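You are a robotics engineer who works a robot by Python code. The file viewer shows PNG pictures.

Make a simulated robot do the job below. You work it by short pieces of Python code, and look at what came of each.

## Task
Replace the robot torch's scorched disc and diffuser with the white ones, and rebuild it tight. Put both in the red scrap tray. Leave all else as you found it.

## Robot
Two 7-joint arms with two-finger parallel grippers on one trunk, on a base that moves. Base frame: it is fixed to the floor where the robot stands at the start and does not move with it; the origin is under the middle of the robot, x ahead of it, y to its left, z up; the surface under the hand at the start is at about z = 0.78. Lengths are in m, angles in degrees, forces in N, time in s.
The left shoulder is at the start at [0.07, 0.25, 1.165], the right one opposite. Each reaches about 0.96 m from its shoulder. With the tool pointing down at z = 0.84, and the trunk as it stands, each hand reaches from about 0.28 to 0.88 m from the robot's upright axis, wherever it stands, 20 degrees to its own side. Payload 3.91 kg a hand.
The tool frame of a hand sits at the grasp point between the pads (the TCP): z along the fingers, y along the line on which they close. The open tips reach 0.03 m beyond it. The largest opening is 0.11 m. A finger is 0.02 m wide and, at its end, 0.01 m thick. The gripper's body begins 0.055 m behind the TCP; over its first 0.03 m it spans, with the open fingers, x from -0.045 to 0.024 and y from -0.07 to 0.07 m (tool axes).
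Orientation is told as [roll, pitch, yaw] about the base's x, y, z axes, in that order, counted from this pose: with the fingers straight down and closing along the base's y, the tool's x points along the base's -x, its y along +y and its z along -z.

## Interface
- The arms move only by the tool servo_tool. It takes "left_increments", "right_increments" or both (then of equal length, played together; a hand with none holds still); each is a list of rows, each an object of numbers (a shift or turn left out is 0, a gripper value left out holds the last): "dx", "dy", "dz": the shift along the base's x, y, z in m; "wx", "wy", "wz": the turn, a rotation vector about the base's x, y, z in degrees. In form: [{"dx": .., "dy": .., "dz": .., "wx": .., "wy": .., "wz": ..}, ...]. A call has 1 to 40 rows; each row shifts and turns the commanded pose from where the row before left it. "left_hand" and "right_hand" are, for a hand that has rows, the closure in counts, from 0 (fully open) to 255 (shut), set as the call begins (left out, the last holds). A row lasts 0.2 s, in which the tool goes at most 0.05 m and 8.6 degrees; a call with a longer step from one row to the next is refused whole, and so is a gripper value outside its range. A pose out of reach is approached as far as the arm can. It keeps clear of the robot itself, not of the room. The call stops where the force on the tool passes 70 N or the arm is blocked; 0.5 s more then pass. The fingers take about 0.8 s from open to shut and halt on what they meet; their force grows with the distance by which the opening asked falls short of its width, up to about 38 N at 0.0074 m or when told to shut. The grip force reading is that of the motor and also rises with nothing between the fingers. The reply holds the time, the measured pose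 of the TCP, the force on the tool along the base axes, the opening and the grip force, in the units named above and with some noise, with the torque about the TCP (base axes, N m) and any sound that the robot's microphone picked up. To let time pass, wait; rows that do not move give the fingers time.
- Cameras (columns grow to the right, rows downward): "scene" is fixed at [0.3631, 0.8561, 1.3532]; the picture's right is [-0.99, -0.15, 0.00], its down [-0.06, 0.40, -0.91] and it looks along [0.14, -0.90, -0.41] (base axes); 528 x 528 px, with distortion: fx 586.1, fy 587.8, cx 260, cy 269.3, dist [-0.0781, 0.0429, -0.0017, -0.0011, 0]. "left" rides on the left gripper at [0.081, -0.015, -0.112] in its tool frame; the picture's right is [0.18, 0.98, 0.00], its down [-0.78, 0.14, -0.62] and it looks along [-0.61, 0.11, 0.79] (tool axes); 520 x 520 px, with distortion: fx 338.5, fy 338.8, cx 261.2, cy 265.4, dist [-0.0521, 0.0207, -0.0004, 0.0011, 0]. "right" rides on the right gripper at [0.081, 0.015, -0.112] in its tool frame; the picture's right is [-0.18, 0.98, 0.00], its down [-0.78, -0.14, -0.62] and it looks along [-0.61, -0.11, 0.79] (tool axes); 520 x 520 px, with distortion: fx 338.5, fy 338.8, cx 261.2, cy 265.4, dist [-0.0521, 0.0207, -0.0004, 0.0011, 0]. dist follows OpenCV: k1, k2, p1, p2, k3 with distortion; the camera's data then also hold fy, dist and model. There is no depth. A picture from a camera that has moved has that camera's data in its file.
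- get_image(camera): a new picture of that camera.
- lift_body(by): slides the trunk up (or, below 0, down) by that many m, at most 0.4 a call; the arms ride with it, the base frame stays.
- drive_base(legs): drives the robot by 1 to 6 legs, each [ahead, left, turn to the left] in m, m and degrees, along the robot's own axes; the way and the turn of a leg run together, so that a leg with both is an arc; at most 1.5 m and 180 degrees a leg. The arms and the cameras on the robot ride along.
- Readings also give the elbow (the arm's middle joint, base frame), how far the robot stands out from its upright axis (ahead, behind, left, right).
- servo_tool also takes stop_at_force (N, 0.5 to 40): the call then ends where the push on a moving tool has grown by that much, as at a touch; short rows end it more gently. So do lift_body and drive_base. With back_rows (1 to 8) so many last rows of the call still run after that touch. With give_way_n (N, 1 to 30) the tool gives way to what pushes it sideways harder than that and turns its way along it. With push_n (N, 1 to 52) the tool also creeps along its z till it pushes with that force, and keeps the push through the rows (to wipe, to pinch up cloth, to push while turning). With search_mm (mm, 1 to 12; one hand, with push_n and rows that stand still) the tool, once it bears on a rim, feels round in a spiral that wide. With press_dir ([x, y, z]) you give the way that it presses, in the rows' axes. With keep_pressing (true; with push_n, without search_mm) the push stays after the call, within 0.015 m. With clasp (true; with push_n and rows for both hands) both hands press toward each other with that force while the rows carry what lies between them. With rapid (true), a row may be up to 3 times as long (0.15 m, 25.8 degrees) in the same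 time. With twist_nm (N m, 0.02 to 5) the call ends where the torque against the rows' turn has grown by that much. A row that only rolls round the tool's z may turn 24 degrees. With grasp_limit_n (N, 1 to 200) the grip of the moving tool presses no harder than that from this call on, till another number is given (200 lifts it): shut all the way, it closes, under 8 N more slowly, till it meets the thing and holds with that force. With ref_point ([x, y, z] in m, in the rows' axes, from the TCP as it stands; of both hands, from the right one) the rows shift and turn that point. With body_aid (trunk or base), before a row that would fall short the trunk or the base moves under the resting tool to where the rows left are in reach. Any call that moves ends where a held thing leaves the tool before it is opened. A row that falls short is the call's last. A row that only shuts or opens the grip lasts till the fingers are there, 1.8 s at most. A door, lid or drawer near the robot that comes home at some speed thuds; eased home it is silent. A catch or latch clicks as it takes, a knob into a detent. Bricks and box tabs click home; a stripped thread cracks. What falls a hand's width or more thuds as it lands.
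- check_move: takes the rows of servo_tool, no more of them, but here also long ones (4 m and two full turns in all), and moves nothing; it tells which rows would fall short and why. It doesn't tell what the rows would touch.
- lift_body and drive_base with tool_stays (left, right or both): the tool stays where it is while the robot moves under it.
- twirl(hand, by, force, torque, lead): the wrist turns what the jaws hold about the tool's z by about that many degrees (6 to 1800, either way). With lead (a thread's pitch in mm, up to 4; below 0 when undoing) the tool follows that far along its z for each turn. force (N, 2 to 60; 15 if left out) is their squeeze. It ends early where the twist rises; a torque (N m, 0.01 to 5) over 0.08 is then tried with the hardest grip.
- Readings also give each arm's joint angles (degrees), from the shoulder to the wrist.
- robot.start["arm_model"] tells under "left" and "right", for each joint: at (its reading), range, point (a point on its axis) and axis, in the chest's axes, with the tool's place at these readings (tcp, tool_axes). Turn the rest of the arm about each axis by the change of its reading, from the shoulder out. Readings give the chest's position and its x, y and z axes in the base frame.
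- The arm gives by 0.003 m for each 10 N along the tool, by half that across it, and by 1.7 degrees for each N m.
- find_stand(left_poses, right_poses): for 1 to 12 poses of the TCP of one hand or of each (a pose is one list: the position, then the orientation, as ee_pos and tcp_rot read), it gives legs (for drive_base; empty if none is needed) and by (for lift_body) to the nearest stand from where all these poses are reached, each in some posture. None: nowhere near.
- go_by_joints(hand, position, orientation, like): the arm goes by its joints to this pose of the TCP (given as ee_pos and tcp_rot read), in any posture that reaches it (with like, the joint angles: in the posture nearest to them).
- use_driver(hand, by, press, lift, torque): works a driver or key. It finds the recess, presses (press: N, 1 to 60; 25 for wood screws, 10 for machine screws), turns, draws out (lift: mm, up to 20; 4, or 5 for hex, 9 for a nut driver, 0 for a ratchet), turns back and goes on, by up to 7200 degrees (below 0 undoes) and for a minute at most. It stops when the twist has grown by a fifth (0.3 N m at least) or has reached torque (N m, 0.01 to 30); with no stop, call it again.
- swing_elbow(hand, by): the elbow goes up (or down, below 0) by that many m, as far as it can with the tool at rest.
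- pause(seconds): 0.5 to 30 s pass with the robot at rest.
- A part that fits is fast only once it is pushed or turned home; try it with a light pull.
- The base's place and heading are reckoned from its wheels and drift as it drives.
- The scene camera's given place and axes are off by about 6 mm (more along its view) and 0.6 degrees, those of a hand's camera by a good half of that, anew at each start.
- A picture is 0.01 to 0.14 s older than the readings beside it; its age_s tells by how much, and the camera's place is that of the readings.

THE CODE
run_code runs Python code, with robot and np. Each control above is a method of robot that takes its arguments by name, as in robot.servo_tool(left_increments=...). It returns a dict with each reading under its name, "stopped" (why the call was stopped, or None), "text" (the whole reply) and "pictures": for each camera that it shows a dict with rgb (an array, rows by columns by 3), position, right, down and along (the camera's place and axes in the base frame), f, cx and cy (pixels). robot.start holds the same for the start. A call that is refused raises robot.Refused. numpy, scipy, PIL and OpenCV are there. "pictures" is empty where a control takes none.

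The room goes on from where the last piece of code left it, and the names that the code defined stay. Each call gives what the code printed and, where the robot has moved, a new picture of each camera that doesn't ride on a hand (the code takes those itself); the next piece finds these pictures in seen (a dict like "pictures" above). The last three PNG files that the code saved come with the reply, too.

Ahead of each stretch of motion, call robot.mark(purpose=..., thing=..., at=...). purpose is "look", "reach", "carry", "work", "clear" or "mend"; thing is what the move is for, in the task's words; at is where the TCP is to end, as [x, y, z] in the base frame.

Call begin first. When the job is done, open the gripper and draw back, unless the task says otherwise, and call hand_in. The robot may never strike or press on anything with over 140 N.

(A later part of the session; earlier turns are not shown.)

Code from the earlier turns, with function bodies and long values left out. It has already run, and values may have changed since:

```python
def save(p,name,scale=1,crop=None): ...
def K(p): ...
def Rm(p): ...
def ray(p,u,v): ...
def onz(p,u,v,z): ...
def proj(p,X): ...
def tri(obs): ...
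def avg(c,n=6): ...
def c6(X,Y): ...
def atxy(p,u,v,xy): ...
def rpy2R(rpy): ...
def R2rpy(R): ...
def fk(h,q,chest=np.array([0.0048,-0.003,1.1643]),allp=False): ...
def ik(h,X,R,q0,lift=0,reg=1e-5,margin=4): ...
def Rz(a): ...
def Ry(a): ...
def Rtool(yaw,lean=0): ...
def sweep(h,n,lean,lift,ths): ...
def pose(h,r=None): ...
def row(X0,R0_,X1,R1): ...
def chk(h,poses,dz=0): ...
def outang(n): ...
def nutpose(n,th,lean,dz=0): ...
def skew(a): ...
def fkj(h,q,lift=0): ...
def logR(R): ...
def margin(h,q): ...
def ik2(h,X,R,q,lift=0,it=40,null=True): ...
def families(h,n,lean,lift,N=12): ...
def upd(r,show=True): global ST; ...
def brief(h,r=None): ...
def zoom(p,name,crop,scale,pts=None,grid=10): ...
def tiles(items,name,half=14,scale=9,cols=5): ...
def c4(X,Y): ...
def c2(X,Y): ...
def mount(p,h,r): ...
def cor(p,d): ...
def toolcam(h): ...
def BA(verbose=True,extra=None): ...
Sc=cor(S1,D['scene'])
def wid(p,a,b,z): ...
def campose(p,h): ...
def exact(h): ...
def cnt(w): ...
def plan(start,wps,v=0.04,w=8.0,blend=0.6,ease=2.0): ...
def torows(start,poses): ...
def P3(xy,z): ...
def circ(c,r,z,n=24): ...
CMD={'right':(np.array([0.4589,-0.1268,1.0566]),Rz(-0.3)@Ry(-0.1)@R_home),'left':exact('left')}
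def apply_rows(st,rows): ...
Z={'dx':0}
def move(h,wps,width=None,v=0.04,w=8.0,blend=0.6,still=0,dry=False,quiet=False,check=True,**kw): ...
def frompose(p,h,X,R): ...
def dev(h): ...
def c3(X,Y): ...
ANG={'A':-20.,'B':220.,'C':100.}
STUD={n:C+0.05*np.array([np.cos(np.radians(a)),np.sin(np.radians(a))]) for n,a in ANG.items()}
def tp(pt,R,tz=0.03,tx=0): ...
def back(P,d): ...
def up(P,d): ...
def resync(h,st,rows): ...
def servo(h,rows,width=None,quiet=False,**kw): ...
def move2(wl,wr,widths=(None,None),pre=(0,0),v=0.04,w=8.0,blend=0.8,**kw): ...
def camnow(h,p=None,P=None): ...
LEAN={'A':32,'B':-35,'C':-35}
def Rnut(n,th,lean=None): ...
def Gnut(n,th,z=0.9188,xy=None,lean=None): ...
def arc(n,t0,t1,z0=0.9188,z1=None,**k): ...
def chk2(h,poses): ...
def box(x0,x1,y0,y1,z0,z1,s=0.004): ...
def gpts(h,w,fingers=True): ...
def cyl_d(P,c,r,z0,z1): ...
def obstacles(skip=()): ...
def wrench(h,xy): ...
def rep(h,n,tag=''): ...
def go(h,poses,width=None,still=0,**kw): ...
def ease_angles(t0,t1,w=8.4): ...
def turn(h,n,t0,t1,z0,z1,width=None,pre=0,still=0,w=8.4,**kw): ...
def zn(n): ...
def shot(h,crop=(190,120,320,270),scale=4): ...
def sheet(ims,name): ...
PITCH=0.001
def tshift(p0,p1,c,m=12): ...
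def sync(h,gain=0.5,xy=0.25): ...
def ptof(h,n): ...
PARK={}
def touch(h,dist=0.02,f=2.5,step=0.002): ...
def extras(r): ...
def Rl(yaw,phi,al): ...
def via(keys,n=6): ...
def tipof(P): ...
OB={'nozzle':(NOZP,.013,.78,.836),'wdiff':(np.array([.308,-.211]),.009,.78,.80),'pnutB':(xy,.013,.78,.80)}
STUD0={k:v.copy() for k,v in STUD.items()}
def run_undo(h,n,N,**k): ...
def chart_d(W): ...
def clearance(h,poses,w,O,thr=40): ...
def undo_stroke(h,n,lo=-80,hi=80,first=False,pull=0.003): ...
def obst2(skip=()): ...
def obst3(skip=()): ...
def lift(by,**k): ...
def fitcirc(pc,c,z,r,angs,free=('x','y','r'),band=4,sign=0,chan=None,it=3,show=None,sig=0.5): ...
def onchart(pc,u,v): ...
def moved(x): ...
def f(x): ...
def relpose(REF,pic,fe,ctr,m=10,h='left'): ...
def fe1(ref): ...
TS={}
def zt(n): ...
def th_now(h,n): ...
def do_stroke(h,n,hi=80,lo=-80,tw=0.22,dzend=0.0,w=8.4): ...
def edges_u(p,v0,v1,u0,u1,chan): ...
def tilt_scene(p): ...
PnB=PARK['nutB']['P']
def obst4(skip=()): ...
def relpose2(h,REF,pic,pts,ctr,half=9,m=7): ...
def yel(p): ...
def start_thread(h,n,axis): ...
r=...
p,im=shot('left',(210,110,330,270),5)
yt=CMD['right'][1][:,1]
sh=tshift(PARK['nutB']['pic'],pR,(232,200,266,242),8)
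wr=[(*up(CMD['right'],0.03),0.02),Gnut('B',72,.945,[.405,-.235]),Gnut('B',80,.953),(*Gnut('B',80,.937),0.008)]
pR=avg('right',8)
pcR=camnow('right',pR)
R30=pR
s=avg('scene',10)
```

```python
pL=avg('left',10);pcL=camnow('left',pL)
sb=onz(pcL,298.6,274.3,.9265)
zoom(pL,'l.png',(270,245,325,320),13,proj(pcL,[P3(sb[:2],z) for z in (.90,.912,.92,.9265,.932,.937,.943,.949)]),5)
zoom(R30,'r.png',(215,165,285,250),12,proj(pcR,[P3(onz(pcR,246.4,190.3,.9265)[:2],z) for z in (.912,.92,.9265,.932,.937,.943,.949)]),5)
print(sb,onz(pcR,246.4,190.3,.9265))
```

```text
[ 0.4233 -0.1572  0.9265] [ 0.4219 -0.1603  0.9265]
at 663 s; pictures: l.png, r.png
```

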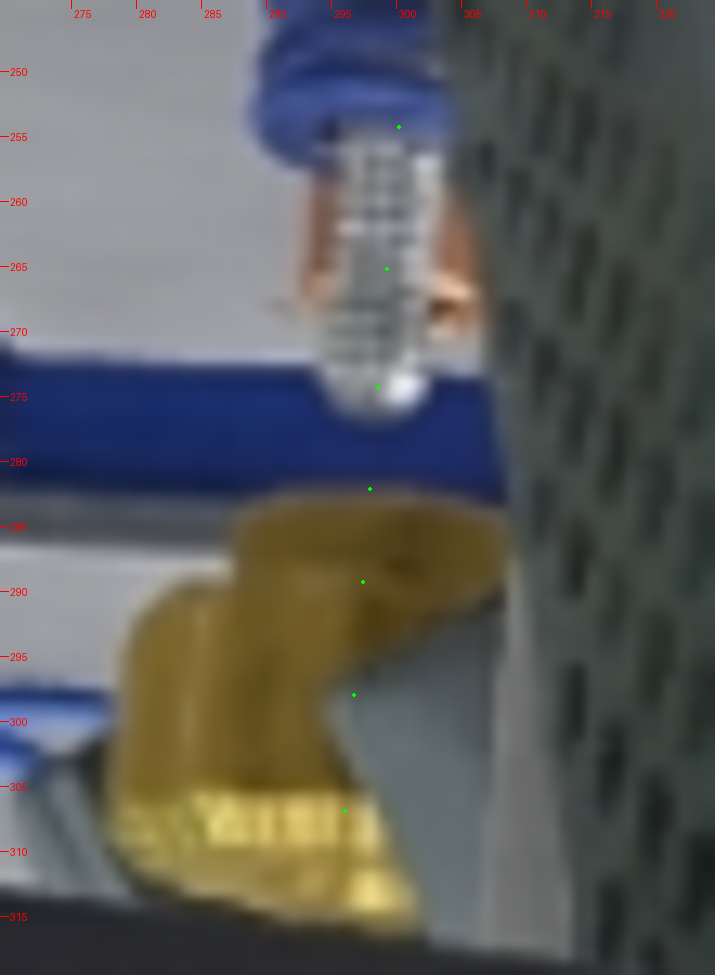

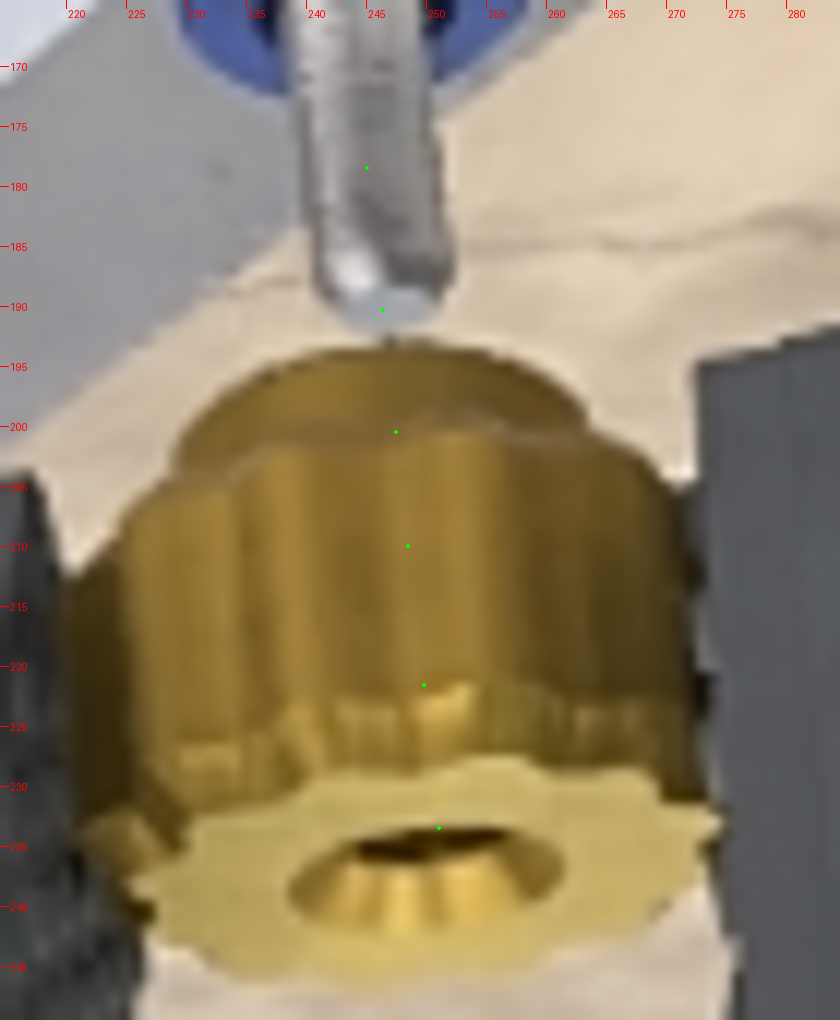

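```python
d=np.array([-.00088,.0003])
servo('right',[{'dx':d[0],'dy':d[1],'dz':-.001},Z]+[{'dz':-.0015}]*13,stop_at_force=5);print(ptof('right','B'));rep('right','B')
axisB=STUD['B']+d
p,im=shot('right',(190,110,310,270),5);im.save('r.png')
```

```text
R t 666.9 X [0.4283, -0.1706, 0.9459] rpy [0.4, -35.2, 119.3] F [0.5, -0.1, -0.7] T [0.0, -0.05, 0.0] w 0.0242 gf 37.8 q [56, 52, -90, 106, 97, -57, -77] 
  >> ["stopped in row 15 (right hand): the force on the tool changed by as much as was asked; the commanded pose now lies on the row's line, as far along as the tool got"]
[ 0.4209 -0.1582  0.9198]
 t 666.9 F [ 0.5 -0.1 -0.7] Tnut [ 0.01 -0.03  0.01] w 0.0242 gf 37.8 dX [ 0.   0.4 -0.2] dR [ 0.   0.4 -0.5] q [56, 52, -90, 106, 97, -57, -77]
at 667 s; pictures: scene, r.png
```

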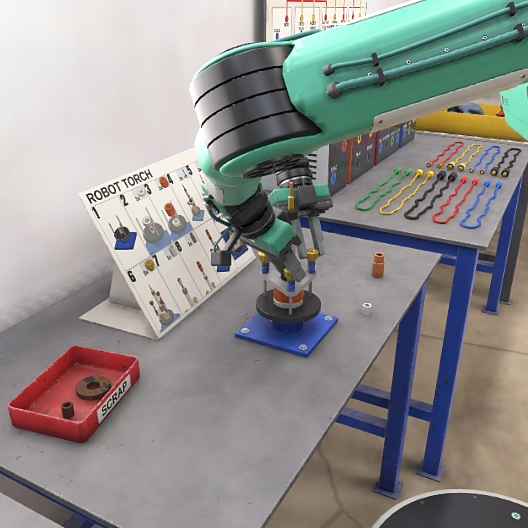

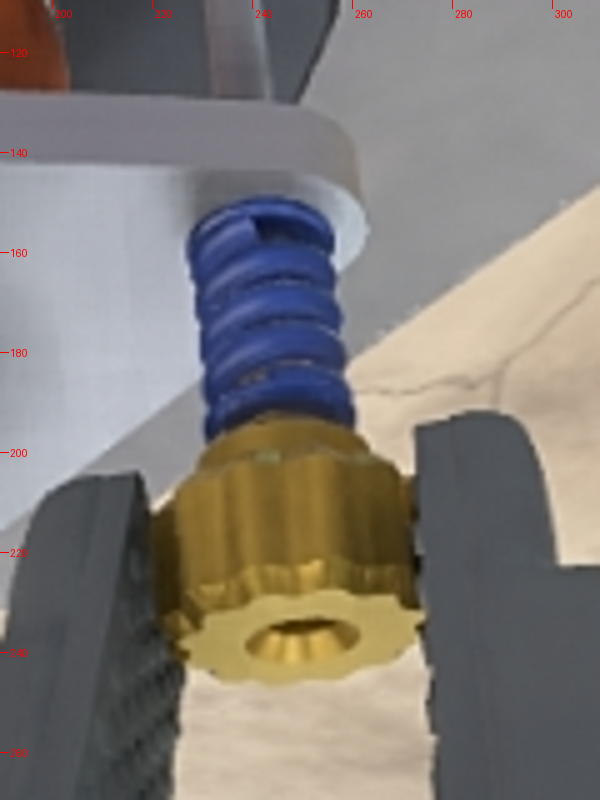

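```python
from scipy.spatial import cKDTree
def handgap(posesR,wr=.036,wl=.036):
    WL=CMD['left'][0]+gpts('left',wl)@CMD['left'][1].T;t=cKDTree(WL);G=gpts('right',wr)
    return min(t.query(P[0]+G@P[1].T)[0].min() for P in posesR)
STUD['B']=axisB
print(handgap(arc('B',80,-75)),chk2('right',arc('B',80,-75)+arc('B',-75,80)))
def start_thread(h,n,axis,lo=-80):
    z0=ptof(h,n)[2];assert z0<.9255,z0
    TS[n]=dict(z=z0,turned=0);STUD[n]=np.array(axis)
    a,s=ease_angles(80,lo);P=CMD[h];c=P3(axis,0)
    poses=[(c+Rz(t-80)@(P[0]-c)+[0,0,-0.0012*min(1,f*8+.3)-0.0010*f],Rz(t-80)@P[1]) for t,f in zip(a,s)]
    r=go(h,poses,still=2,twist_nm=0.3);rep(h,n,'end');TS[n]['turned']=80-th_now(h,n)
    if not r['stopped']:
        servo(h,[{'dz':.002},{'dz':.0018},Z,Z],quiet=True);rep(h,n,'pull')
assert handgap(arc('B',80,-75))>0.02
robot.mark(purpose='work',thing='third thumb nut of the torch',at=Gnut('B',-75,.921)[0].tolist())
start_thread('right','B',axisB,-75)
p,im=shot('right',(190,110,310,270),5);im.save('r.png');brief('left')
```

```text
0.03450954126324444 every row is in reach
end t 671.6 F [ 0.1 -1.9  8.7] Tnut [0.07 0.25 0.05] w 0.0242 gf 38.2 dX [ 0.6 -0.4  2.1] dR [-0.1 -0.4 -0.3] q [13, 27, -59, 122, -11, -108, 91]
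pull t 672.5 F [ 0.8 -2.3 -2.8] Tnut [-0.03 -0.04  0.  ] w 0.0242 gf 37.4 dX [ 0.6 -0.4 -1.7] dR [-0.1 -0.4 -0.3] q [13, 27, -59, 122, -11, -108, 91]
L t 672.5 X [0.4611, -0.0663, 0.9453] rpy [-0.7, -35.0, -133.1] F [0.3, -0.3, -0.7] T [0.02, -0.01, 0.04] w 0.0358 gf 0.1 q [74, 15, -111, 86, 113, -50, -77]
at 673 s; pictures: scene, r.png
```

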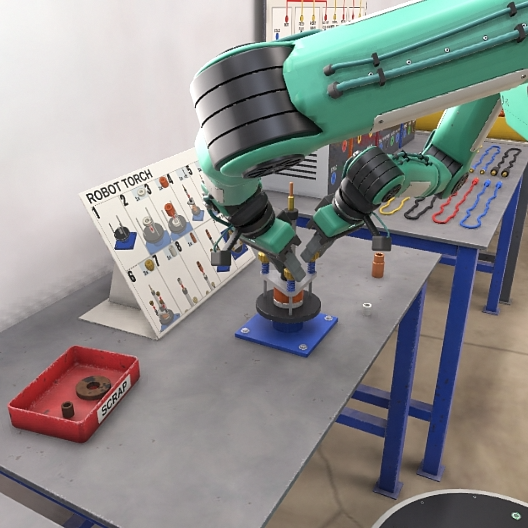

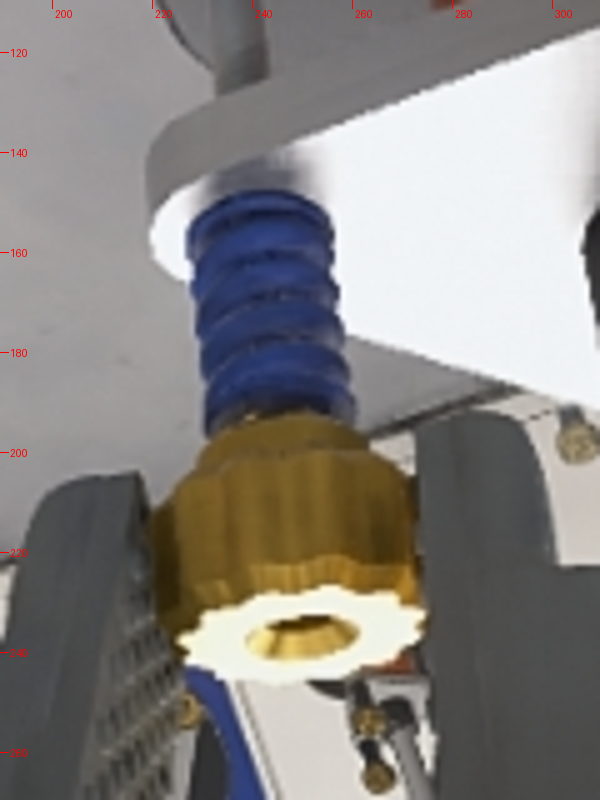

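```python
TS['B']['z']+=0.0012;STUD['B']=STUD['B']+np.array([0,-.0002])
for k in range(5):
    r=do_stroke('right','B',lo=-75,dzend=0.0002)
    if r['stopped']: break
while not r['stopped'] and TS['B']['turned']<1300:
    r=do_stroke('right','B',lo=-75,dzend=0.0002,tw=0.2,w=5.5)
s=avg('scene',8);print(tilt_scene(s),th_now('right','B'))
p,im=shot('right',(190,110,310,270),5);im.save('r.png')
```

```text
sync [-0.1 -0.9  1.6] grip t 678.5 F [0.  0.  2.2] Tnut [-0.04 -0.05  0.  ] w 0.0258 gf 38.0 dX [-0.6 -0.4 -0. ] dR [-0.   0.3 -0.4] q [57, 52, -92, 106, 98, -57, -77]
end 310 t 683.0 F [-1.1  1.1  3.6] Tnut [-0.    0.01  0.01] w 0.0258 gf 37.4 dX [-0.3  1.6  0.4] dR [-0.2 -0.4 -0.2] q [14, 28, -61, 122, -10, -108, 93]
sync [-0.   1.   0.5] grip t 688.8 F [-1.1  1.   2.6] Tnut [ 0.01 -0.05  0.01] w 0.0249 gf 38.5 dX [0.6 0.9 0.1] dR [ 0.3  0.3 -0.2] q [58, 52, -94, 106, 99, -56, -78]
end 465 t 693.3 F [0.5 2.2 2.3] Tnut [0.   0.03 0.03] w 0.0243 gf 37.7 dX [0.5 0.3 1.1] dR [-0.  -0.3 -0.1] q [15, 28, -62, 122, -9, -108, 94]
sync [0.3 0.9 0.5] grip t 699.1 F [ 0.9 -0.5  0.3] Tnut [0.06 0.03 0.02] w 0.0258 gf 38.1 dX [0.8 1.6 0.2] dR [-0.3  0.2  0.1] q [60, 52, -96, 106, 99, -55, -78]
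end 620 t 703.6 F [-0.9  3.8 -0.3] Tnut [-0.11 -0.01 -0.01] w 0.0258 gf 38.3 dX [-0.5  0.2  0.5] dR [-0.1 -0.1 -0.2] q [17, 29, -64, 122, -7, -108, 96]
sync [-0.9 -0.3  1. ] grip t 709.6 F [0.  0.9 3.4] Tnut [-0.07 -0.04  0.01] w 0.0247 gf 37.6 dX [-0.6 -0.1  0.1] dR [ 0.1  0.4 -0. ] q [63, 52, -99, 106, 102, -53, -78]
end 775 t 714.2 F [0.2 2.2 1.6] Tnut [-0.06  0.04  0.04] w 0.0245 gf 37.5 dX [-1.1 -0.6  0.5] dR [ 0.1  0.1 -0.3] q [18, 29, -65, 122, -6, -108, 97]
sync [ 0.5 -0.4  1.7] grip t 720.0 F [1.3 0.2 0.2] Tnut [-0.03  0.02  0.02] w 0.0261 gf 38.1 dX [0.8 0.  0.3] dR [ 0.2  0.5 -0.4] q [65, 51, -102, 106, 103, -51, -79]
end 930 t 724.5 F [-1.   3.  -0.3] Tnut [-0.13  0.09  0.03] w 0.0261 gf 37.8 dX [0.3 0.4 0.5] dR [ 0.3  0.  -0.3] q [20, 30, -67, 122, -5, -108, 99]
sync [-1.   1.2  0.6] grip t 730.9 F [0.6 0.5 2.3] Tnut [-0.02  0.01  0.01] w 0.025 gf 38.0 dX [-0.4  1.2  0.2] dR [ 0.2  0.5 -0.2] q [66, 51, -105, 105, 104, -50, -79]
  >> ['stopped in row 30 (right hand): the torque grew by the amount asked; the commanded pose is now the measured one']
end 1078 t 737.7 F [-1.  -0.5  0.6] Tnut [ 0.07 -0.13 -0.08] w 0.0244 gf 37.5 dX [-0.   1.5 -0.1] dR [ 0.  -0.1 -0. ] q [22, 33, -70, 124, -4, -104, 97]
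(290.94, 290.65) -68.31496428909256
at 738 s; pictures: scene, r.png
```

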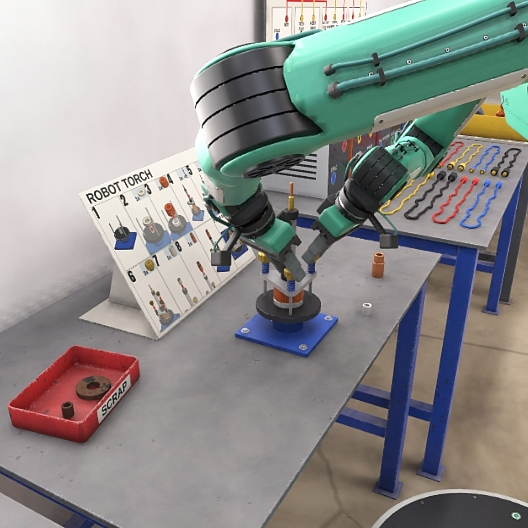

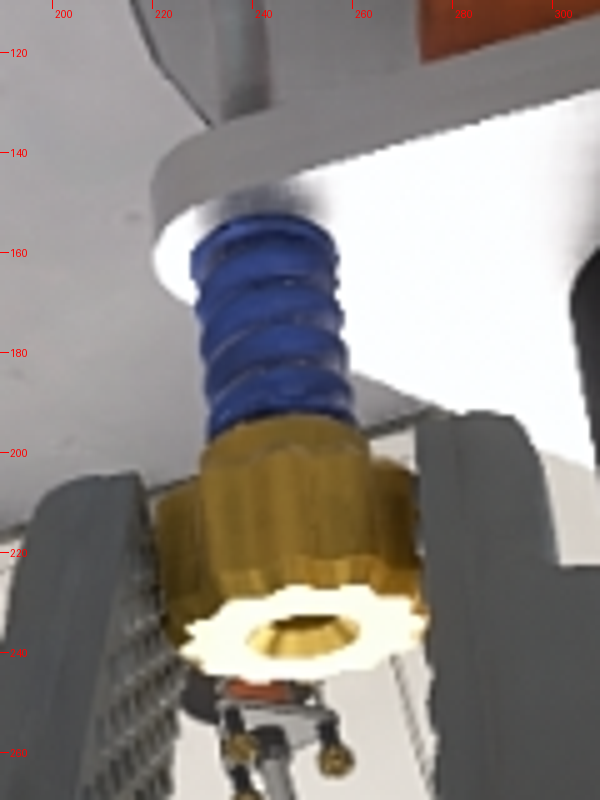

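```python
print(tilt_scene(avg('scene',6)),th_now('right','B'),th_now('left','C'),TS)
def tighten(h,n,hi,lo,tw=0.43,regrip=True,step=2.5):
    z=zt(n)
    if regrip:
        turn(h,n,th_now(h,n),hi,ptof(h,n)[2],z,width=0.035,pre=1)
        servo(h,[Z]*2,width=0,quiet=True,grasp_limit_n=200)
    rep(h,n,'grip');t0=th_now(h,n);p0=avg(h,3)
    a=np.arange(t0-step,lo-.01,-step)
    r=go(h,[Gnut(n,t,z-PITCH*(t0-t)/360) for t in a],twist_nm=tw)
    d=t0-th_now(h,n);TS[n]['turned']+=d;rep(h,n,'turned %.1f'%d)
    p1=avg(h,3);c=(210,170,290,260) if h=='right' else (226,165,306,255)
    sheet([zoom(q,None,c,6,None,20) for q in (p0,p1)],'r.png' if h=='right' else 'l.png')
    print('tilt',tilt_scene(avg('scene',6)))
    return r
print(handgap(arc('B',0,-75)))
robot.mark(purpose='work',thing='third thumb nut of the torch',at=Gnut('B',-30,.9185)[0].tolist())
r=tighten('right','B',0,-70)
```

```text
(290.95, 290.66) -68.31496428909256 -53.37499999999998 {'A': {'z': np.float64(0.9224499999999991), 'turned': np.float64(1119.999999999999)}, 'C': {'z': np.float64(0.9220625000000005), 'turned': np.float64(1093.3750000000005)}, 'B': {'z': np.float64(0.9210374999999993), 'turned': np.float64(1078.3149642890967)}}
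0.03465451700918337
grip t 741.5 F [1.3 0.3 0.4] Tnut [0.08 0.02 0.01] w 0.0261 gf 38.1 dX [ 0.8 -0.6 -0. ] dR [ 0.5 -0.1  0.5] q [37, 58, -85, 127, 18, -48, 46]
  >> ['stopped in row 19 (right hand): the torque grew by the amount asked; the commanded pose is now the measured one']
turned 43.6 t 747.0 F [0.3 2.7 0. ] Tnut [-0.22  0.04 -0.23] w 0.0242 gf 38.2 dX [-1.   0.3 -0.3] dR [ 0.2 -0.2 -0. ] q [25, 43, -75, 128, -1, -86, 83]
tilt (291.01, 290.81)
at 747 s; pictures: scene, r.png
```

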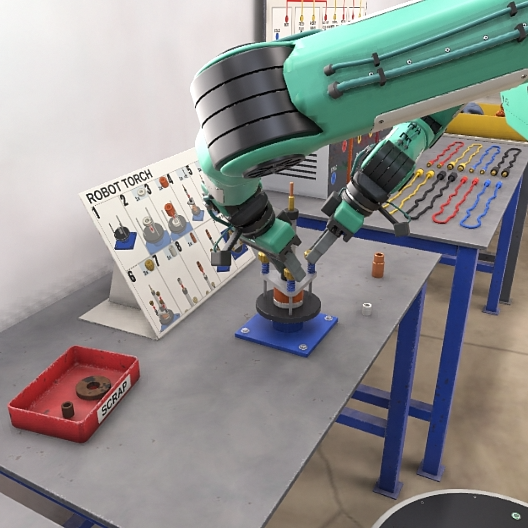

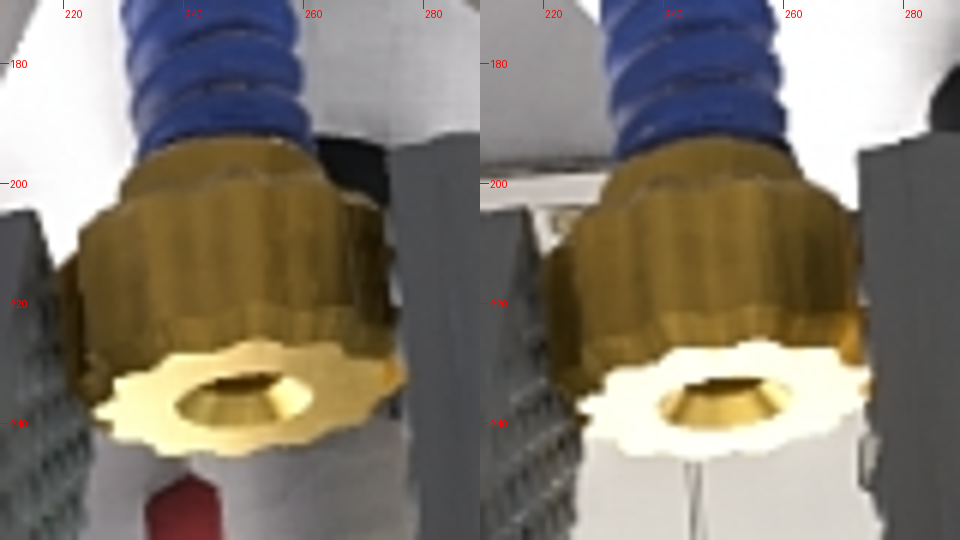

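```python
import inspect
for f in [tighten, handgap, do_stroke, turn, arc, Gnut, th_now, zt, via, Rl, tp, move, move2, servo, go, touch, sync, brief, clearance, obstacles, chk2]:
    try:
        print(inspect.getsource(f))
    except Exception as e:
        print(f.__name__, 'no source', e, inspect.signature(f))
print(STUD, STUD0, ANG, LEAN, TS)
print(CMD)
```

```text
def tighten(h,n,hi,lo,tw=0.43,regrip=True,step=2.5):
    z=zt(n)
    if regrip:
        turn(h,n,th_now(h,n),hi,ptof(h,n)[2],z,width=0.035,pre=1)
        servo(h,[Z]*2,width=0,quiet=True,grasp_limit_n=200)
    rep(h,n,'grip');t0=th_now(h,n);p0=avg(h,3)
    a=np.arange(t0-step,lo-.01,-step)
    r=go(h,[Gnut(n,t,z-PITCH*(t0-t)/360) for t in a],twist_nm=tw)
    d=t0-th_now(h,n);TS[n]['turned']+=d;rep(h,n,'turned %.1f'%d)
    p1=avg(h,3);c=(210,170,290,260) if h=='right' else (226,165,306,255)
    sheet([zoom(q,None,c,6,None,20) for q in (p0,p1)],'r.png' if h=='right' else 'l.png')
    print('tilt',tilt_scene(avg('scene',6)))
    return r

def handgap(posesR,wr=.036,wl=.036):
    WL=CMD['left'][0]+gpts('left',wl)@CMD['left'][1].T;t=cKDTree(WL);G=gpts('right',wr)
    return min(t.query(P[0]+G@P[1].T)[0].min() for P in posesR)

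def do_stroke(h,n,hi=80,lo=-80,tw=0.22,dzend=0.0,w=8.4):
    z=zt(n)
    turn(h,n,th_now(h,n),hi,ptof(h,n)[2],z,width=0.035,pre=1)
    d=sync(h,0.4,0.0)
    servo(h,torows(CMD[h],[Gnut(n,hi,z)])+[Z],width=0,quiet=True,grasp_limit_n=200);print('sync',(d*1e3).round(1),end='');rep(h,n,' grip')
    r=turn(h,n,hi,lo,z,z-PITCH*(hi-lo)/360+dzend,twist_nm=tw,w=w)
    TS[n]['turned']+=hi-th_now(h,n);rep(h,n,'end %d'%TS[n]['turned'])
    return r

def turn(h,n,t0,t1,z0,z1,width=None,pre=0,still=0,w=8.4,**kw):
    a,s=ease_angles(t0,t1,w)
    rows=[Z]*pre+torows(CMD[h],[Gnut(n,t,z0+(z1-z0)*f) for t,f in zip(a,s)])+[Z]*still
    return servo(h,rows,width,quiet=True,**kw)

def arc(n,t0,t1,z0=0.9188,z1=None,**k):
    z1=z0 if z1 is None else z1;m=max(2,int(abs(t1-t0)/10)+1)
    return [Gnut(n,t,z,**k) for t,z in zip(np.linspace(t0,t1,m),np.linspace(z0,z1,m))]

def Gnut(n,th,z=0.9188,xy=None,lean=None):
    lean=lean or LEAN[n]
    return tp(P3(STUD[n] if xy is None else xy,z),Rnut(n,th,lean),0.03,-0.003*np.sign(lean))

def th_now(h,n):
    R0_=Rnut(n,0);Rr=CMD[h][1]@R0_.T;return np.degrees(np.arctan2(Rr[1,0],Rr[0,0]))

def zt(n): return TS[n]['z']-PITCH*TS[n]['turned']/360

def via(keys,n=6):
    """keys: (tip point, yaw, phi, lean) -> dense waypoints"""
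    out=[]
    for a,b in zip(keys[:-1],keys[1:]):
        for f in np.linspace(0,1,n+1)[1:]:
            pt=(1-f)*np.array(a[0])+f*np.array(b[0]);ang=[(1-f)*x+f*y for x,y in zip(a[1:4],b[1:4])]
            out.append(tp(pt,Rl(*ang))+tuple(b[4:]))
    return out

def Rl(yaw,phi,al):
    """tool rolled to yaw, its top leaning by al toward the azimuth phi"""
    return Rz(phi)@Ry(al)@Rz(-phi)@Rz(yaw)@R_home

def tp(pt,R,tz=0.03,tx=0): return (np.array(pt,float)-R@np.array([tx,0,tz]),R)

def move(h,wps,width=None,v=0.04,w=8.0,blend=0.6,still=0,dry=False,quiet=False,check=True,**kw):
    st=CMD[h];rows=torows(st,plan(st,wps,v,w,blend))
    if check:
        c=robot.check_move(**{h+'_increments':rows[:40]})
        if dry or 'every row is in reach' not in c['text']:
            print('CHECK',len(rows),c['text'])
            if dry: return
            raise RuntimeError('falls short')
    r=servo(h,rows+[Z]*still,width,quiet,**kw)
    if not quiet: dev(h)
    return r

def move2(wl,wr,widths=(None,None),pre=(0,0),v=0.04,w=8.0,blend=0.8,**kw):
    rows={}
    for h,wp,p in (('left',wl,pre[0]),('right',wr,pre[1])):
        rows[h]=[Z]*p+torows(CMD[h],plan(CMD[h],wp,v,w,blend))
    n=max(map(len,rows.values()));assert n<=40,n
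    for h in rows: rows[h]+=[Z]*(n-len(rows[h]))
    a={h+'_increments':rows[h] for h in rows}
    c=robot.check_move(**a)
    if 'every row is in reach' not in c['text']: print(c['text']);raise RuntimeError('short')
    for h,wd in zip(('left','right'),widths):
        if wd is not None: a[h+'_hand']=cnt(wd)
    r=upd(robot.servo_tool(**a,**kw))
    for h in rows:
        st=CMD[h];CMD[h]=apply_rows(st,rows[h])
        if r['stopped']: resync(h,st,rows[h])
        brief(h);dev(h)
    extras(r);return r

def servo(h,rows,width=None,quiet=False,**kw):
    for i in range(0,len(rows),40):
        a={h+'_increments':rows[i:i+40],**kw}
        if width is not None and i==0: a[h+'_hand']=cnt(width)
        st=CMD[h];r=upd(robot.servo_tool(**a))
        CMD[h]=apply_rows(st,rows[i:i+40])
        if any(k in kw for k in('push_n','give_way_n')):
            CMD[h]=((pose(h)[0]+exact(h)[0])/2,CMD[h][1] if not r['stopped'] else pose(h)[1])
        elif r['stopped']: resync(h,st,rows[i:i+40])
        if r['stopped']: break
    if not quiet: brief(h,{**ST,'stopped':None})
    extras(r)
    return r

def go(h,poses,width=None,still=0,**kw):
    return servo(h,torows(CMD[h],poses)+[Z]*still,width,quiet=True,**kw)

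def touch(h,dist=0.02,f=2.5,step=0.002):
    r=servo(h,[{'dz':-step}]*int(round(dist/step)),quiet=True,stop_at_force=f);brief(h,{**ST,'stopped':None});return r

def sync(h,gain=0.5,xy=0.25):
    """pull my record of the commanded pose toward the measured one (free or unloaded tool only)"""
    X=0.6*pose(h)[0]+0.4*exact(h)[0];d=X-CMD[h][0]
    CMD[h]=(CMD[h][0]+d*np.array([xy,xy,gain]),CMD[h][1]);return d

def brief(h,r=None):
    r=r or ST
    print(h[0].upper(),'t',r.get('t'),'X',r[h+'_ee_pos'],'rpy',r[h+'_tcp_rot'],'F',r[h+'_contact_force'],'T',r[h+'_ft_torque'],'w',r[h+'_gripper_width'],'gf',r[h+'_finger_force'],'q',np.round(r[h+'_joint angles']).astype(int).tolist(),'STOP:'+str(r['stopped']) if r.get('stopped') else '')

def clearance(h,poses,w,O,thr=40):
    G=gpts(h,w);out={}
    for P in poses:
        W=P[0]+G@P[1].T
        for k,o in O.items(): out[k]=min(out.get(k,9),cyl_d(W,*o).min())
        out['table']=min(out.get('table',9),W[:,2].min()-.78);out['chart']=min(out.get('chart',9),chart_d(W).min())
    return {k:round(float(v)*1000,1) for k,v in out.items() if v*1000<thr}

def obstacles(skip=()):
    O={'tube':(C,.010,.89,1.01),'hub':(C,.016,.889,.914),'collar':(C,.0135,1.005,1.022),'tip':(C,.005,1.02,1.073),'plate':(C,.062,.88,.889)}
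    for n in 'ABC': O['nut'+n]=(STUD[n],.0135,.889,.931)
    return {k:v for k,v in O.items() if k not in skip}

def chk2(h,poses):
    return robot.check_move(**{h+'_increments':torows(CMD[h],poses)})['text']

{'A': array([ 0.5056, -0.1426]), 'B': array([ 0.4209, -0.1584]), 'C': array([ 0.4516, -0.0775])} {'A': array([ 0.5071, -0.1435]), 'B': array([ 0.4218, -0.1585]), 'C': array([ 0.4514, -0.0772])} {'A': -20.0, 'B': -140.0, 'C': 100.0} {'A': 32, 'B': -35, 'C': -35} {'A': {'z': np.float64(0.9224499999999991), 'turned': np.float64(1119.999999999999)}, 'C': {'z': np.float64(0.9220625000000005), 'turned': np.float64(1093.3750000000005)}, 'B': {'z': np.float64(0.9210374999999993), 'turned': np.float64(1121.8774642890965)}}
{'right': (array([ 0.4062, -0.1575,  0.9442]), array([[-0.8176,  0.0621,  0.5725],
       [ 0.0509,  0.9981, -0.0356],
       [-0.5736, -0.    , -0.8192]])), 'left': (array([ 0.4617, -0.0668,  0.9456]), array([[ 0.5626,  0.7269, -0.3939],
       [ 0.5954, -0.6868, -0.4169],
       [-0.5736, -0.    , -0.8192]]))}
at 747 s; pictures: none, as the robot has not moved
```

```python
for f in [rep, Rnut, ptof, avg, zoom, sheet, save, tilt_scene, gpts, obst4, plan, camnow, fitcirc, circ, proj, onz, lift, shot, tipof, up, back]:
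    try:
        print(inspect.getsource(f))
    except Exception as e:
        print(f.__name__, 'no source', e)
brief('left');brief('right')
from scipy.spatial import cKDTree
WR=CMD['right'][0]+gpts('right',.036)@CMD['right'][1].T;tR=cKDTree(WR);GL=gpts('left',.036)
for th in range(-80,81,10):
    P=Gnut('C',th,zt('C'))
    print(th, round(tR.query(P[0]+GL@P[1].T)[0].min()*1000,1), clearance('left',[P],.036,obstacles(('nutC',))))
print(OB)
s=avg('scene',4);save(s,'s.png') if False else None
sheet([zoom(s,None,(0,0,528,528),1.6,None,None)],'s.png')
sheet([zoom(avg('left',3),None,(0,0,520,520),1.3,None,None),zoom(avg('right',3),None,(0,0,520,520),1.3,None,None)],'h.png')
```

```text
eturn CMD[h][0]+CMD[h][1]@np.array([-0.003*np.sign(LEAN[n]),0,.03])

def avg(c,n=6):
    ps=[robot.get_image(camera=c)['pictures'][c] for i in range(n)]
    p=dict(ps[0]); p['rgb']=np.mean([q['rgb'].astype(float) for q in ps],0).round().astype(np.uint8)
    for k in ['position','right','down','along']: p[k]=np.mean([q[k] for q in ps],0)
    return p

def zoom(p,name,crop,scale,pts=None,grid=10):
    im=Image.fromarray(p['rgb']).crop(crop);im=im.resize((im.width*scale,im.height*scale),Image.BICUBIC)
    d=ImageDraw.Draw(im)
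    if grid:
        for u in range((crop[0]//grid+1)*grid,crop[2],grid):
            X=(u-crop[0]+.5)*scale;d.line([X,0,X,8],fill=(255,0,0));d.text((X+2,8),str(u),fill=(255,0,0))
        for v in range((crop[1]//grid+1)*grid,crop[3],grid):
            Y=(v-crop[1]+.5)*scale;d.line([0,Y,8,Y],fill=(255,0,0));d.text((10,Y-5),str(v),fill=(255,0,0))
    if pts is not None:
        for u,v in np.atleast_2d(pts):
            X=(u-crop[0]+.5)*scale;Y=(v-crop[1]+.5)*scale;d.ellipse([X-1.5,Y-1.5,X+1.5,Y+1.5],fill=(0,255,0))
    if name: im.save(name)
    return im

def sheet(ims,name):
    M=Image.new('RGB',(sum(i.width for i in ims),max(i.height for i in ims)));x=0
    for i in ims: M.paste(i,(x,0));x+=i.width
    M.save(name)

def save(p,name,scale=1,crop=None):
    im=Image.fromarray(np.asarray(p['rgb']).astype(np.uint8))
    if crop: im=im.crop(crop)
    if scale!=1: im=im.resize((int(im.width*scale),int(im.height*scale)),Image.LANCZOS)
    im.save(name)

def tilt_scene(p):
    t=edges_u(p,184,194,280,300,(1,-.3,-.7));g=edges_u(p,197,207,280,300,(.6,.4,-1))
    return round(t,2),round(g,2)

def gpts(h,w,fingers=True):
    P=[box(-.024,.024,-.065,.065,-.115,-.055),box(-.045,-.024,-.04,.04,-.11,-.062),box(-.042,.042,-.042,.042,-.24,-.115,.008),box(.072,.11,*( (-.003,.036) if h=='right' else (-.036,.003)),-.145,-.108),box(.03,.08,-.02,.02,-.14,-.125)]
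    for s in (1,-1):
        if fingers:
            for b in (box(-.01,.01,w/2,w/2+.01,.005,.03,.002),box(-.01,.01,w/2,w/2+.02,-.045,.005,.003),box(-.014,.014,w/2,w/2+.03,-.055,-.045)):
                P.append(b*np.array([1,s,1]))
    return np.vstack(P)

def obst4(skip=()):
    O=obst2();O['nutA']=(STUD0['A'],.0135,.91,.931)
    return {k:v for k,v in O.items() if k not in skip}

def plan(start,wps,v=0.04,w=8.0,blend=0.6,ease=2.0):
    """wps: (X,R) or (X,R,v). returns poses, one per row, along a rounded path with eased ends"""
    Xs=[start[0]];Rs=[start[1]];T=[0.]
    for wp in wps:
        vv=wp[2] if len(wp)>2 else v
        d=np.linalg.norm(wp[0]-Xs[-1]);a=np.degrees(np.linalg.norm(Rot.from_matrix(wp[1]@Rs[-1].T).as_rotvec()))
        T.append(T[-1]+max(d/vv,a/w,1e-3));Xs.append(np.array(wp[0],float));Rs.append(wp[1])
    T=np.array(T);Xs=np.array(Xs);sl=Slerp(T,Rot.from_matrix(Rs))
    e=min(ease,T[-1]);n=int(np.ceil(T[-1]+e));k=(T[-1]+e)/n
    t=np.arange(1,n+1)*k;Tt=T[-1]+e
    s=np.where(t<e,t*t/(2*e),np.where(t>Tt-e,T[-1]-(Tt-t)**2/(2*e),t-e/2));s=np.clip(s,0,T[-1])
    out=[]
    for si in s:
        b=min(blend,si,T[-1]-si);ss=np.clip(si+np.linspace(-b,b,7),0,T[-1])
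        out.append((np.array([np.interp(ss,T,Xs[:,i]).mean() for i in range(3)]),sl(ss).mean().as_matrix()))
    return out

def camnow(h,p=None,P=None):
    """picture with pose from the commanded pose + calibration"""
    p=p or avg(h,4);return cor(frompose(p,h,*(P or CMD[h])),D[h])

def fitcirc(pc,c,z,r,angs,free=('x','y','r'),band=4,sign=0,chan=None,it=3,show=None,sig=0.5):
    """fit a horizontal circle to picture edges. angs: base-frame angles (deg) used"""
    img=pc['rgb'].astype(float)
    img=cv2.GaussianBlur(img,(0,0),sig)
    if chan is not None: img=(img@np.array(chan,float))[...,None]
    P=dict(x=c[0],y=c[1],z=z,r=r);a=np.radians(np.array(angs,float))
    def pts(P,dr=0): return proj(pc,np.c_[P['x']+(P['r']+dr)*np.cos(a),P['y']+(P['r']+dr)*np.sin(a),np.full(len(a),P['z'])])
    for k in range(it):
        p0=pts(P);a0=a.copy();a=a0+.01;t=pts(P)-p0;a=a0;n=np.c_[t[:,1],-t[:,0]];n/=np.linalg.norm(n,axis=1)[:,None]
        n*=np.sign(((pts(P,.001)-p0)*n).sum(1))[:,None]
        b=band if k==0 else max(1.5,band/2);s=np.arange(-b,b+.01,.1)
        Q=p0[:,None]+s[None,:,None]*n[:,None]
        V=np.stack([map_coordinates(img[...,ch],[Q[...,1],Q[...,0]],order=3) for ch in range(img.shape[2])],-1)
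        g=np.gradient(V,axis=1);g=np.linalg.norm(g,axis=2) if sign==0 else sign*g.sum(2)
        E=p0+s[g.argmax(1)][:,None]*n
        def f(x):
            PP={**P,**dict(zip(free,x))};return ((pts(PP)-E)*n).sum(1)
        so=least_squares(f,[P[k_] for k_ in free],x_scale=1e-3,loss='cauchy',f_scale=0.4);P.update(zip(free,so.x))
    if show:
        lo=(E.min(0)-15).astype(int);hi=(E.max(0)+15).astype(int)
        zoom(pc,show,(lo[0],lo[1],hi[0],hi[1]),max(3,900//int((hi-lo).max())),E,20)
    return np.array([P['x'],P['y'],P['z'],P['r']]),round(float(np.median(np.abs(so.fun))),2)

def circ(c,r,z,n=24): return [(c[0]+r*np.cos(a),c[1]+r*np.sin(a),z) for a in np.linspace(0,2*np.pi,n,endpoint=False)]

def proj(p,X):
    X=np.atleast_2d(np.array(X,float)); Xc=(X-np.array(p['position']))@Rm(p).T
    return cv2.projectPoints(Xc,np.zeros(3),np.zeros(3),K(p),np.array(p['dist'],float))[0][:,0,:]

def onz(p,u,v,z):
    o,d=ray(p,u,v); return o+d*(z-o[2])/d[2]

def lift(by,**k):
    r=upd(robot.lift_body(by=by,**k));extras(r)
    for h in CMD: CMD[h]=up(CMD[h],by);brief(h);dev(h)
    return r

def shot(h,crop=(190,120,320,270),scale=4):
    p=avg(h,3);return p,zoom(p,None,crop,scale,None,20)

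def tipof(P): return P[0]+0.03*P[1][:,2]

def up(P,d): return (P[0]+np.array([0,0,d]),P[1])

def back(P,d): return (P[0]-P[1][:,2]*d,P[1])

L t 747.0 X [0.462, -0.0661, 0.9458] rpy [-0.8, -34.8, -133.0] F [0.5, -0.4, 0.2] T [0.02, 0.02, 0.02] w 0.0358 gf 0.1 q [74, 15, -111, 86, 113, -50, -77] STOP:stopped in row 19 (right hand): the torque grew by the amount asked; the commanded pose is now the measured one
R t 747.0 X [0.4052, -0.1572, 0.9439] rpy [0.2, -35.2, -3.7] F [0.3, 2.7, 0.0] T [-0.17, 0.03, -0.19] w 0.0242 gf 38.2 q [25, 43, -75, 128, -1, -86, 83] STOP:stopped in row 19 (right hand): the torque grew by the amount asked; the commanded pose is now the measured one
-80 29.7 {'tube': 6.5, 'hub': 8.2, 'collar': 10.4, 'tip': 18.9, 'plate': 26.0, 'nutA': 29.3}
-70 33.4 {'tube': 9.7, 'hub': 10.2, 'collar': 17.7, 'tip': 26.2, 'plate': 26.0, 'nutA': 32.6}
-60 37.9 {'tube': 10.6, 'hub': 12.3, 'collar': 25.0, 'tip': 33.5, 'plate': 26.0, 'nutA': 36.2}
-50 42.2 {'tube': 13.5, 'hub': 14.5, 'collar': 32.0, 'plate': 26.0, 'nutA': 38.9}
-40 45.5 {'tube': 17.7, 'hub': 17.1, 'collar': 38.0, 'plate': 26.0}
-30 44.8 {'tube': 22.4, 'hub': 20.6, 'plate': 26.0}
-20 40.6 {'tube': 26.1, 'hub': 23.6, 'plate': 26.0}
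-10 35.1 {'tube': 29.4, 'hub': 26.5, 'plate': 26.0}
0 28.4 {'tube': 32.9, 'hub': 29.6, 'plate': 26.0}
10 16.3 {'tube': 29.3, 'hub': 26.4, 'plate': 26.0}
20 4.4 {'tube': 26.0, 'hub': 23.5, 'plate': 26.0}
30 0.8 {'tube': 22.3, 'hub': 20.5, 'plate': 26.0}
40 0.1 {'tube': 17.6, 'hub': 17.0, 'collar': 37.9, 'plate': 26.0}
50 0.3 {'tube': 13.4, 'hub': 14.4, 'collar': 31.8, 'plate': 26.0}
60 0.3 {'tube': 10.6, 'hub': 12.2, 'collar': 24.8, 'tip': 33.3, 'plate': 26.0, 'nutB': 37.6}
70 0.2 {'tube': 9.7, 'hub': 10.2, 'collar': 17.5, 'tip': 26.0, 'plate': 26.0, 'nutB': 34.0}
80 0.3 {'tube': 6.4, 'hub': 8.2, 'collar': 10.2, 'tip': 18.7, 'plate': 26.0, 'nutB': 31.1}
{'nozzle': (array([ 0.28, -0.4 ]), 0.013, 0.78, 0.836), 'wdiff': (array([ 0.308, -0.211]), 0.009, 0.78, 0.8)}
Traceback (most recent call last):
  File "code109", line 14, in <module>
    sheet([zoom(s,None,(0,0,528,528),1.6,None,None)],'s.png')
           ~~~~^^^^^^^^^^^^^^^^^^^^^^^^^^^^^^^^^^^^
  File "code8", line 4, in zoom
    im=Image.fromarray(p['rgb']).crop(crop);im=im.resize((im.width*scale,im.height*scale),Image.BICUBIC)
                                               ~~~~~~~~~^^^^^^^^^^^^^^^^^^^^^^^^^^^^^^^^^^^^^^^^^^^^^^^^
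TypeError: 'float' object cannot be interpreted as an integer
at 747 s; pictures: none, as the robot has not moved
```

```python
s=avg('scene',4);save(s,'s.png',2)
a=avg('left',3);b=avg('right',3)
save(a,'l.png',2);save(b,'r.png',2)
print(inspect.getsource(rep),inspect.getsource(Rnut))
```

```text
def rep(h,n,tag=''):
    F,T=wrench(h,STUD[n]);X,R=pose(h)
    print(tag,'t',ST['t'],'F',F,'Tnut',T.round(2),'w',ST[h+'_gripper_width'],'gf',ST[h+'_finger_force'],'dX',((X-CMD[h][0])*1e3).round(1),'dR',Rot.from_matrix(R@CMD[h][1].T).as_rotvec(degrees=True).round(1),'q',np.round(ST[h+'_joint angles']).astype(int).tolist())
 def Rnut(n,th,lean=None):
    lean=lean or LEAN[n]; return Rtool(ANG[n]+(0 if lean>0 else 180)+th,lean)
at 747 s; pictures: s.png, l.png, r.png
```

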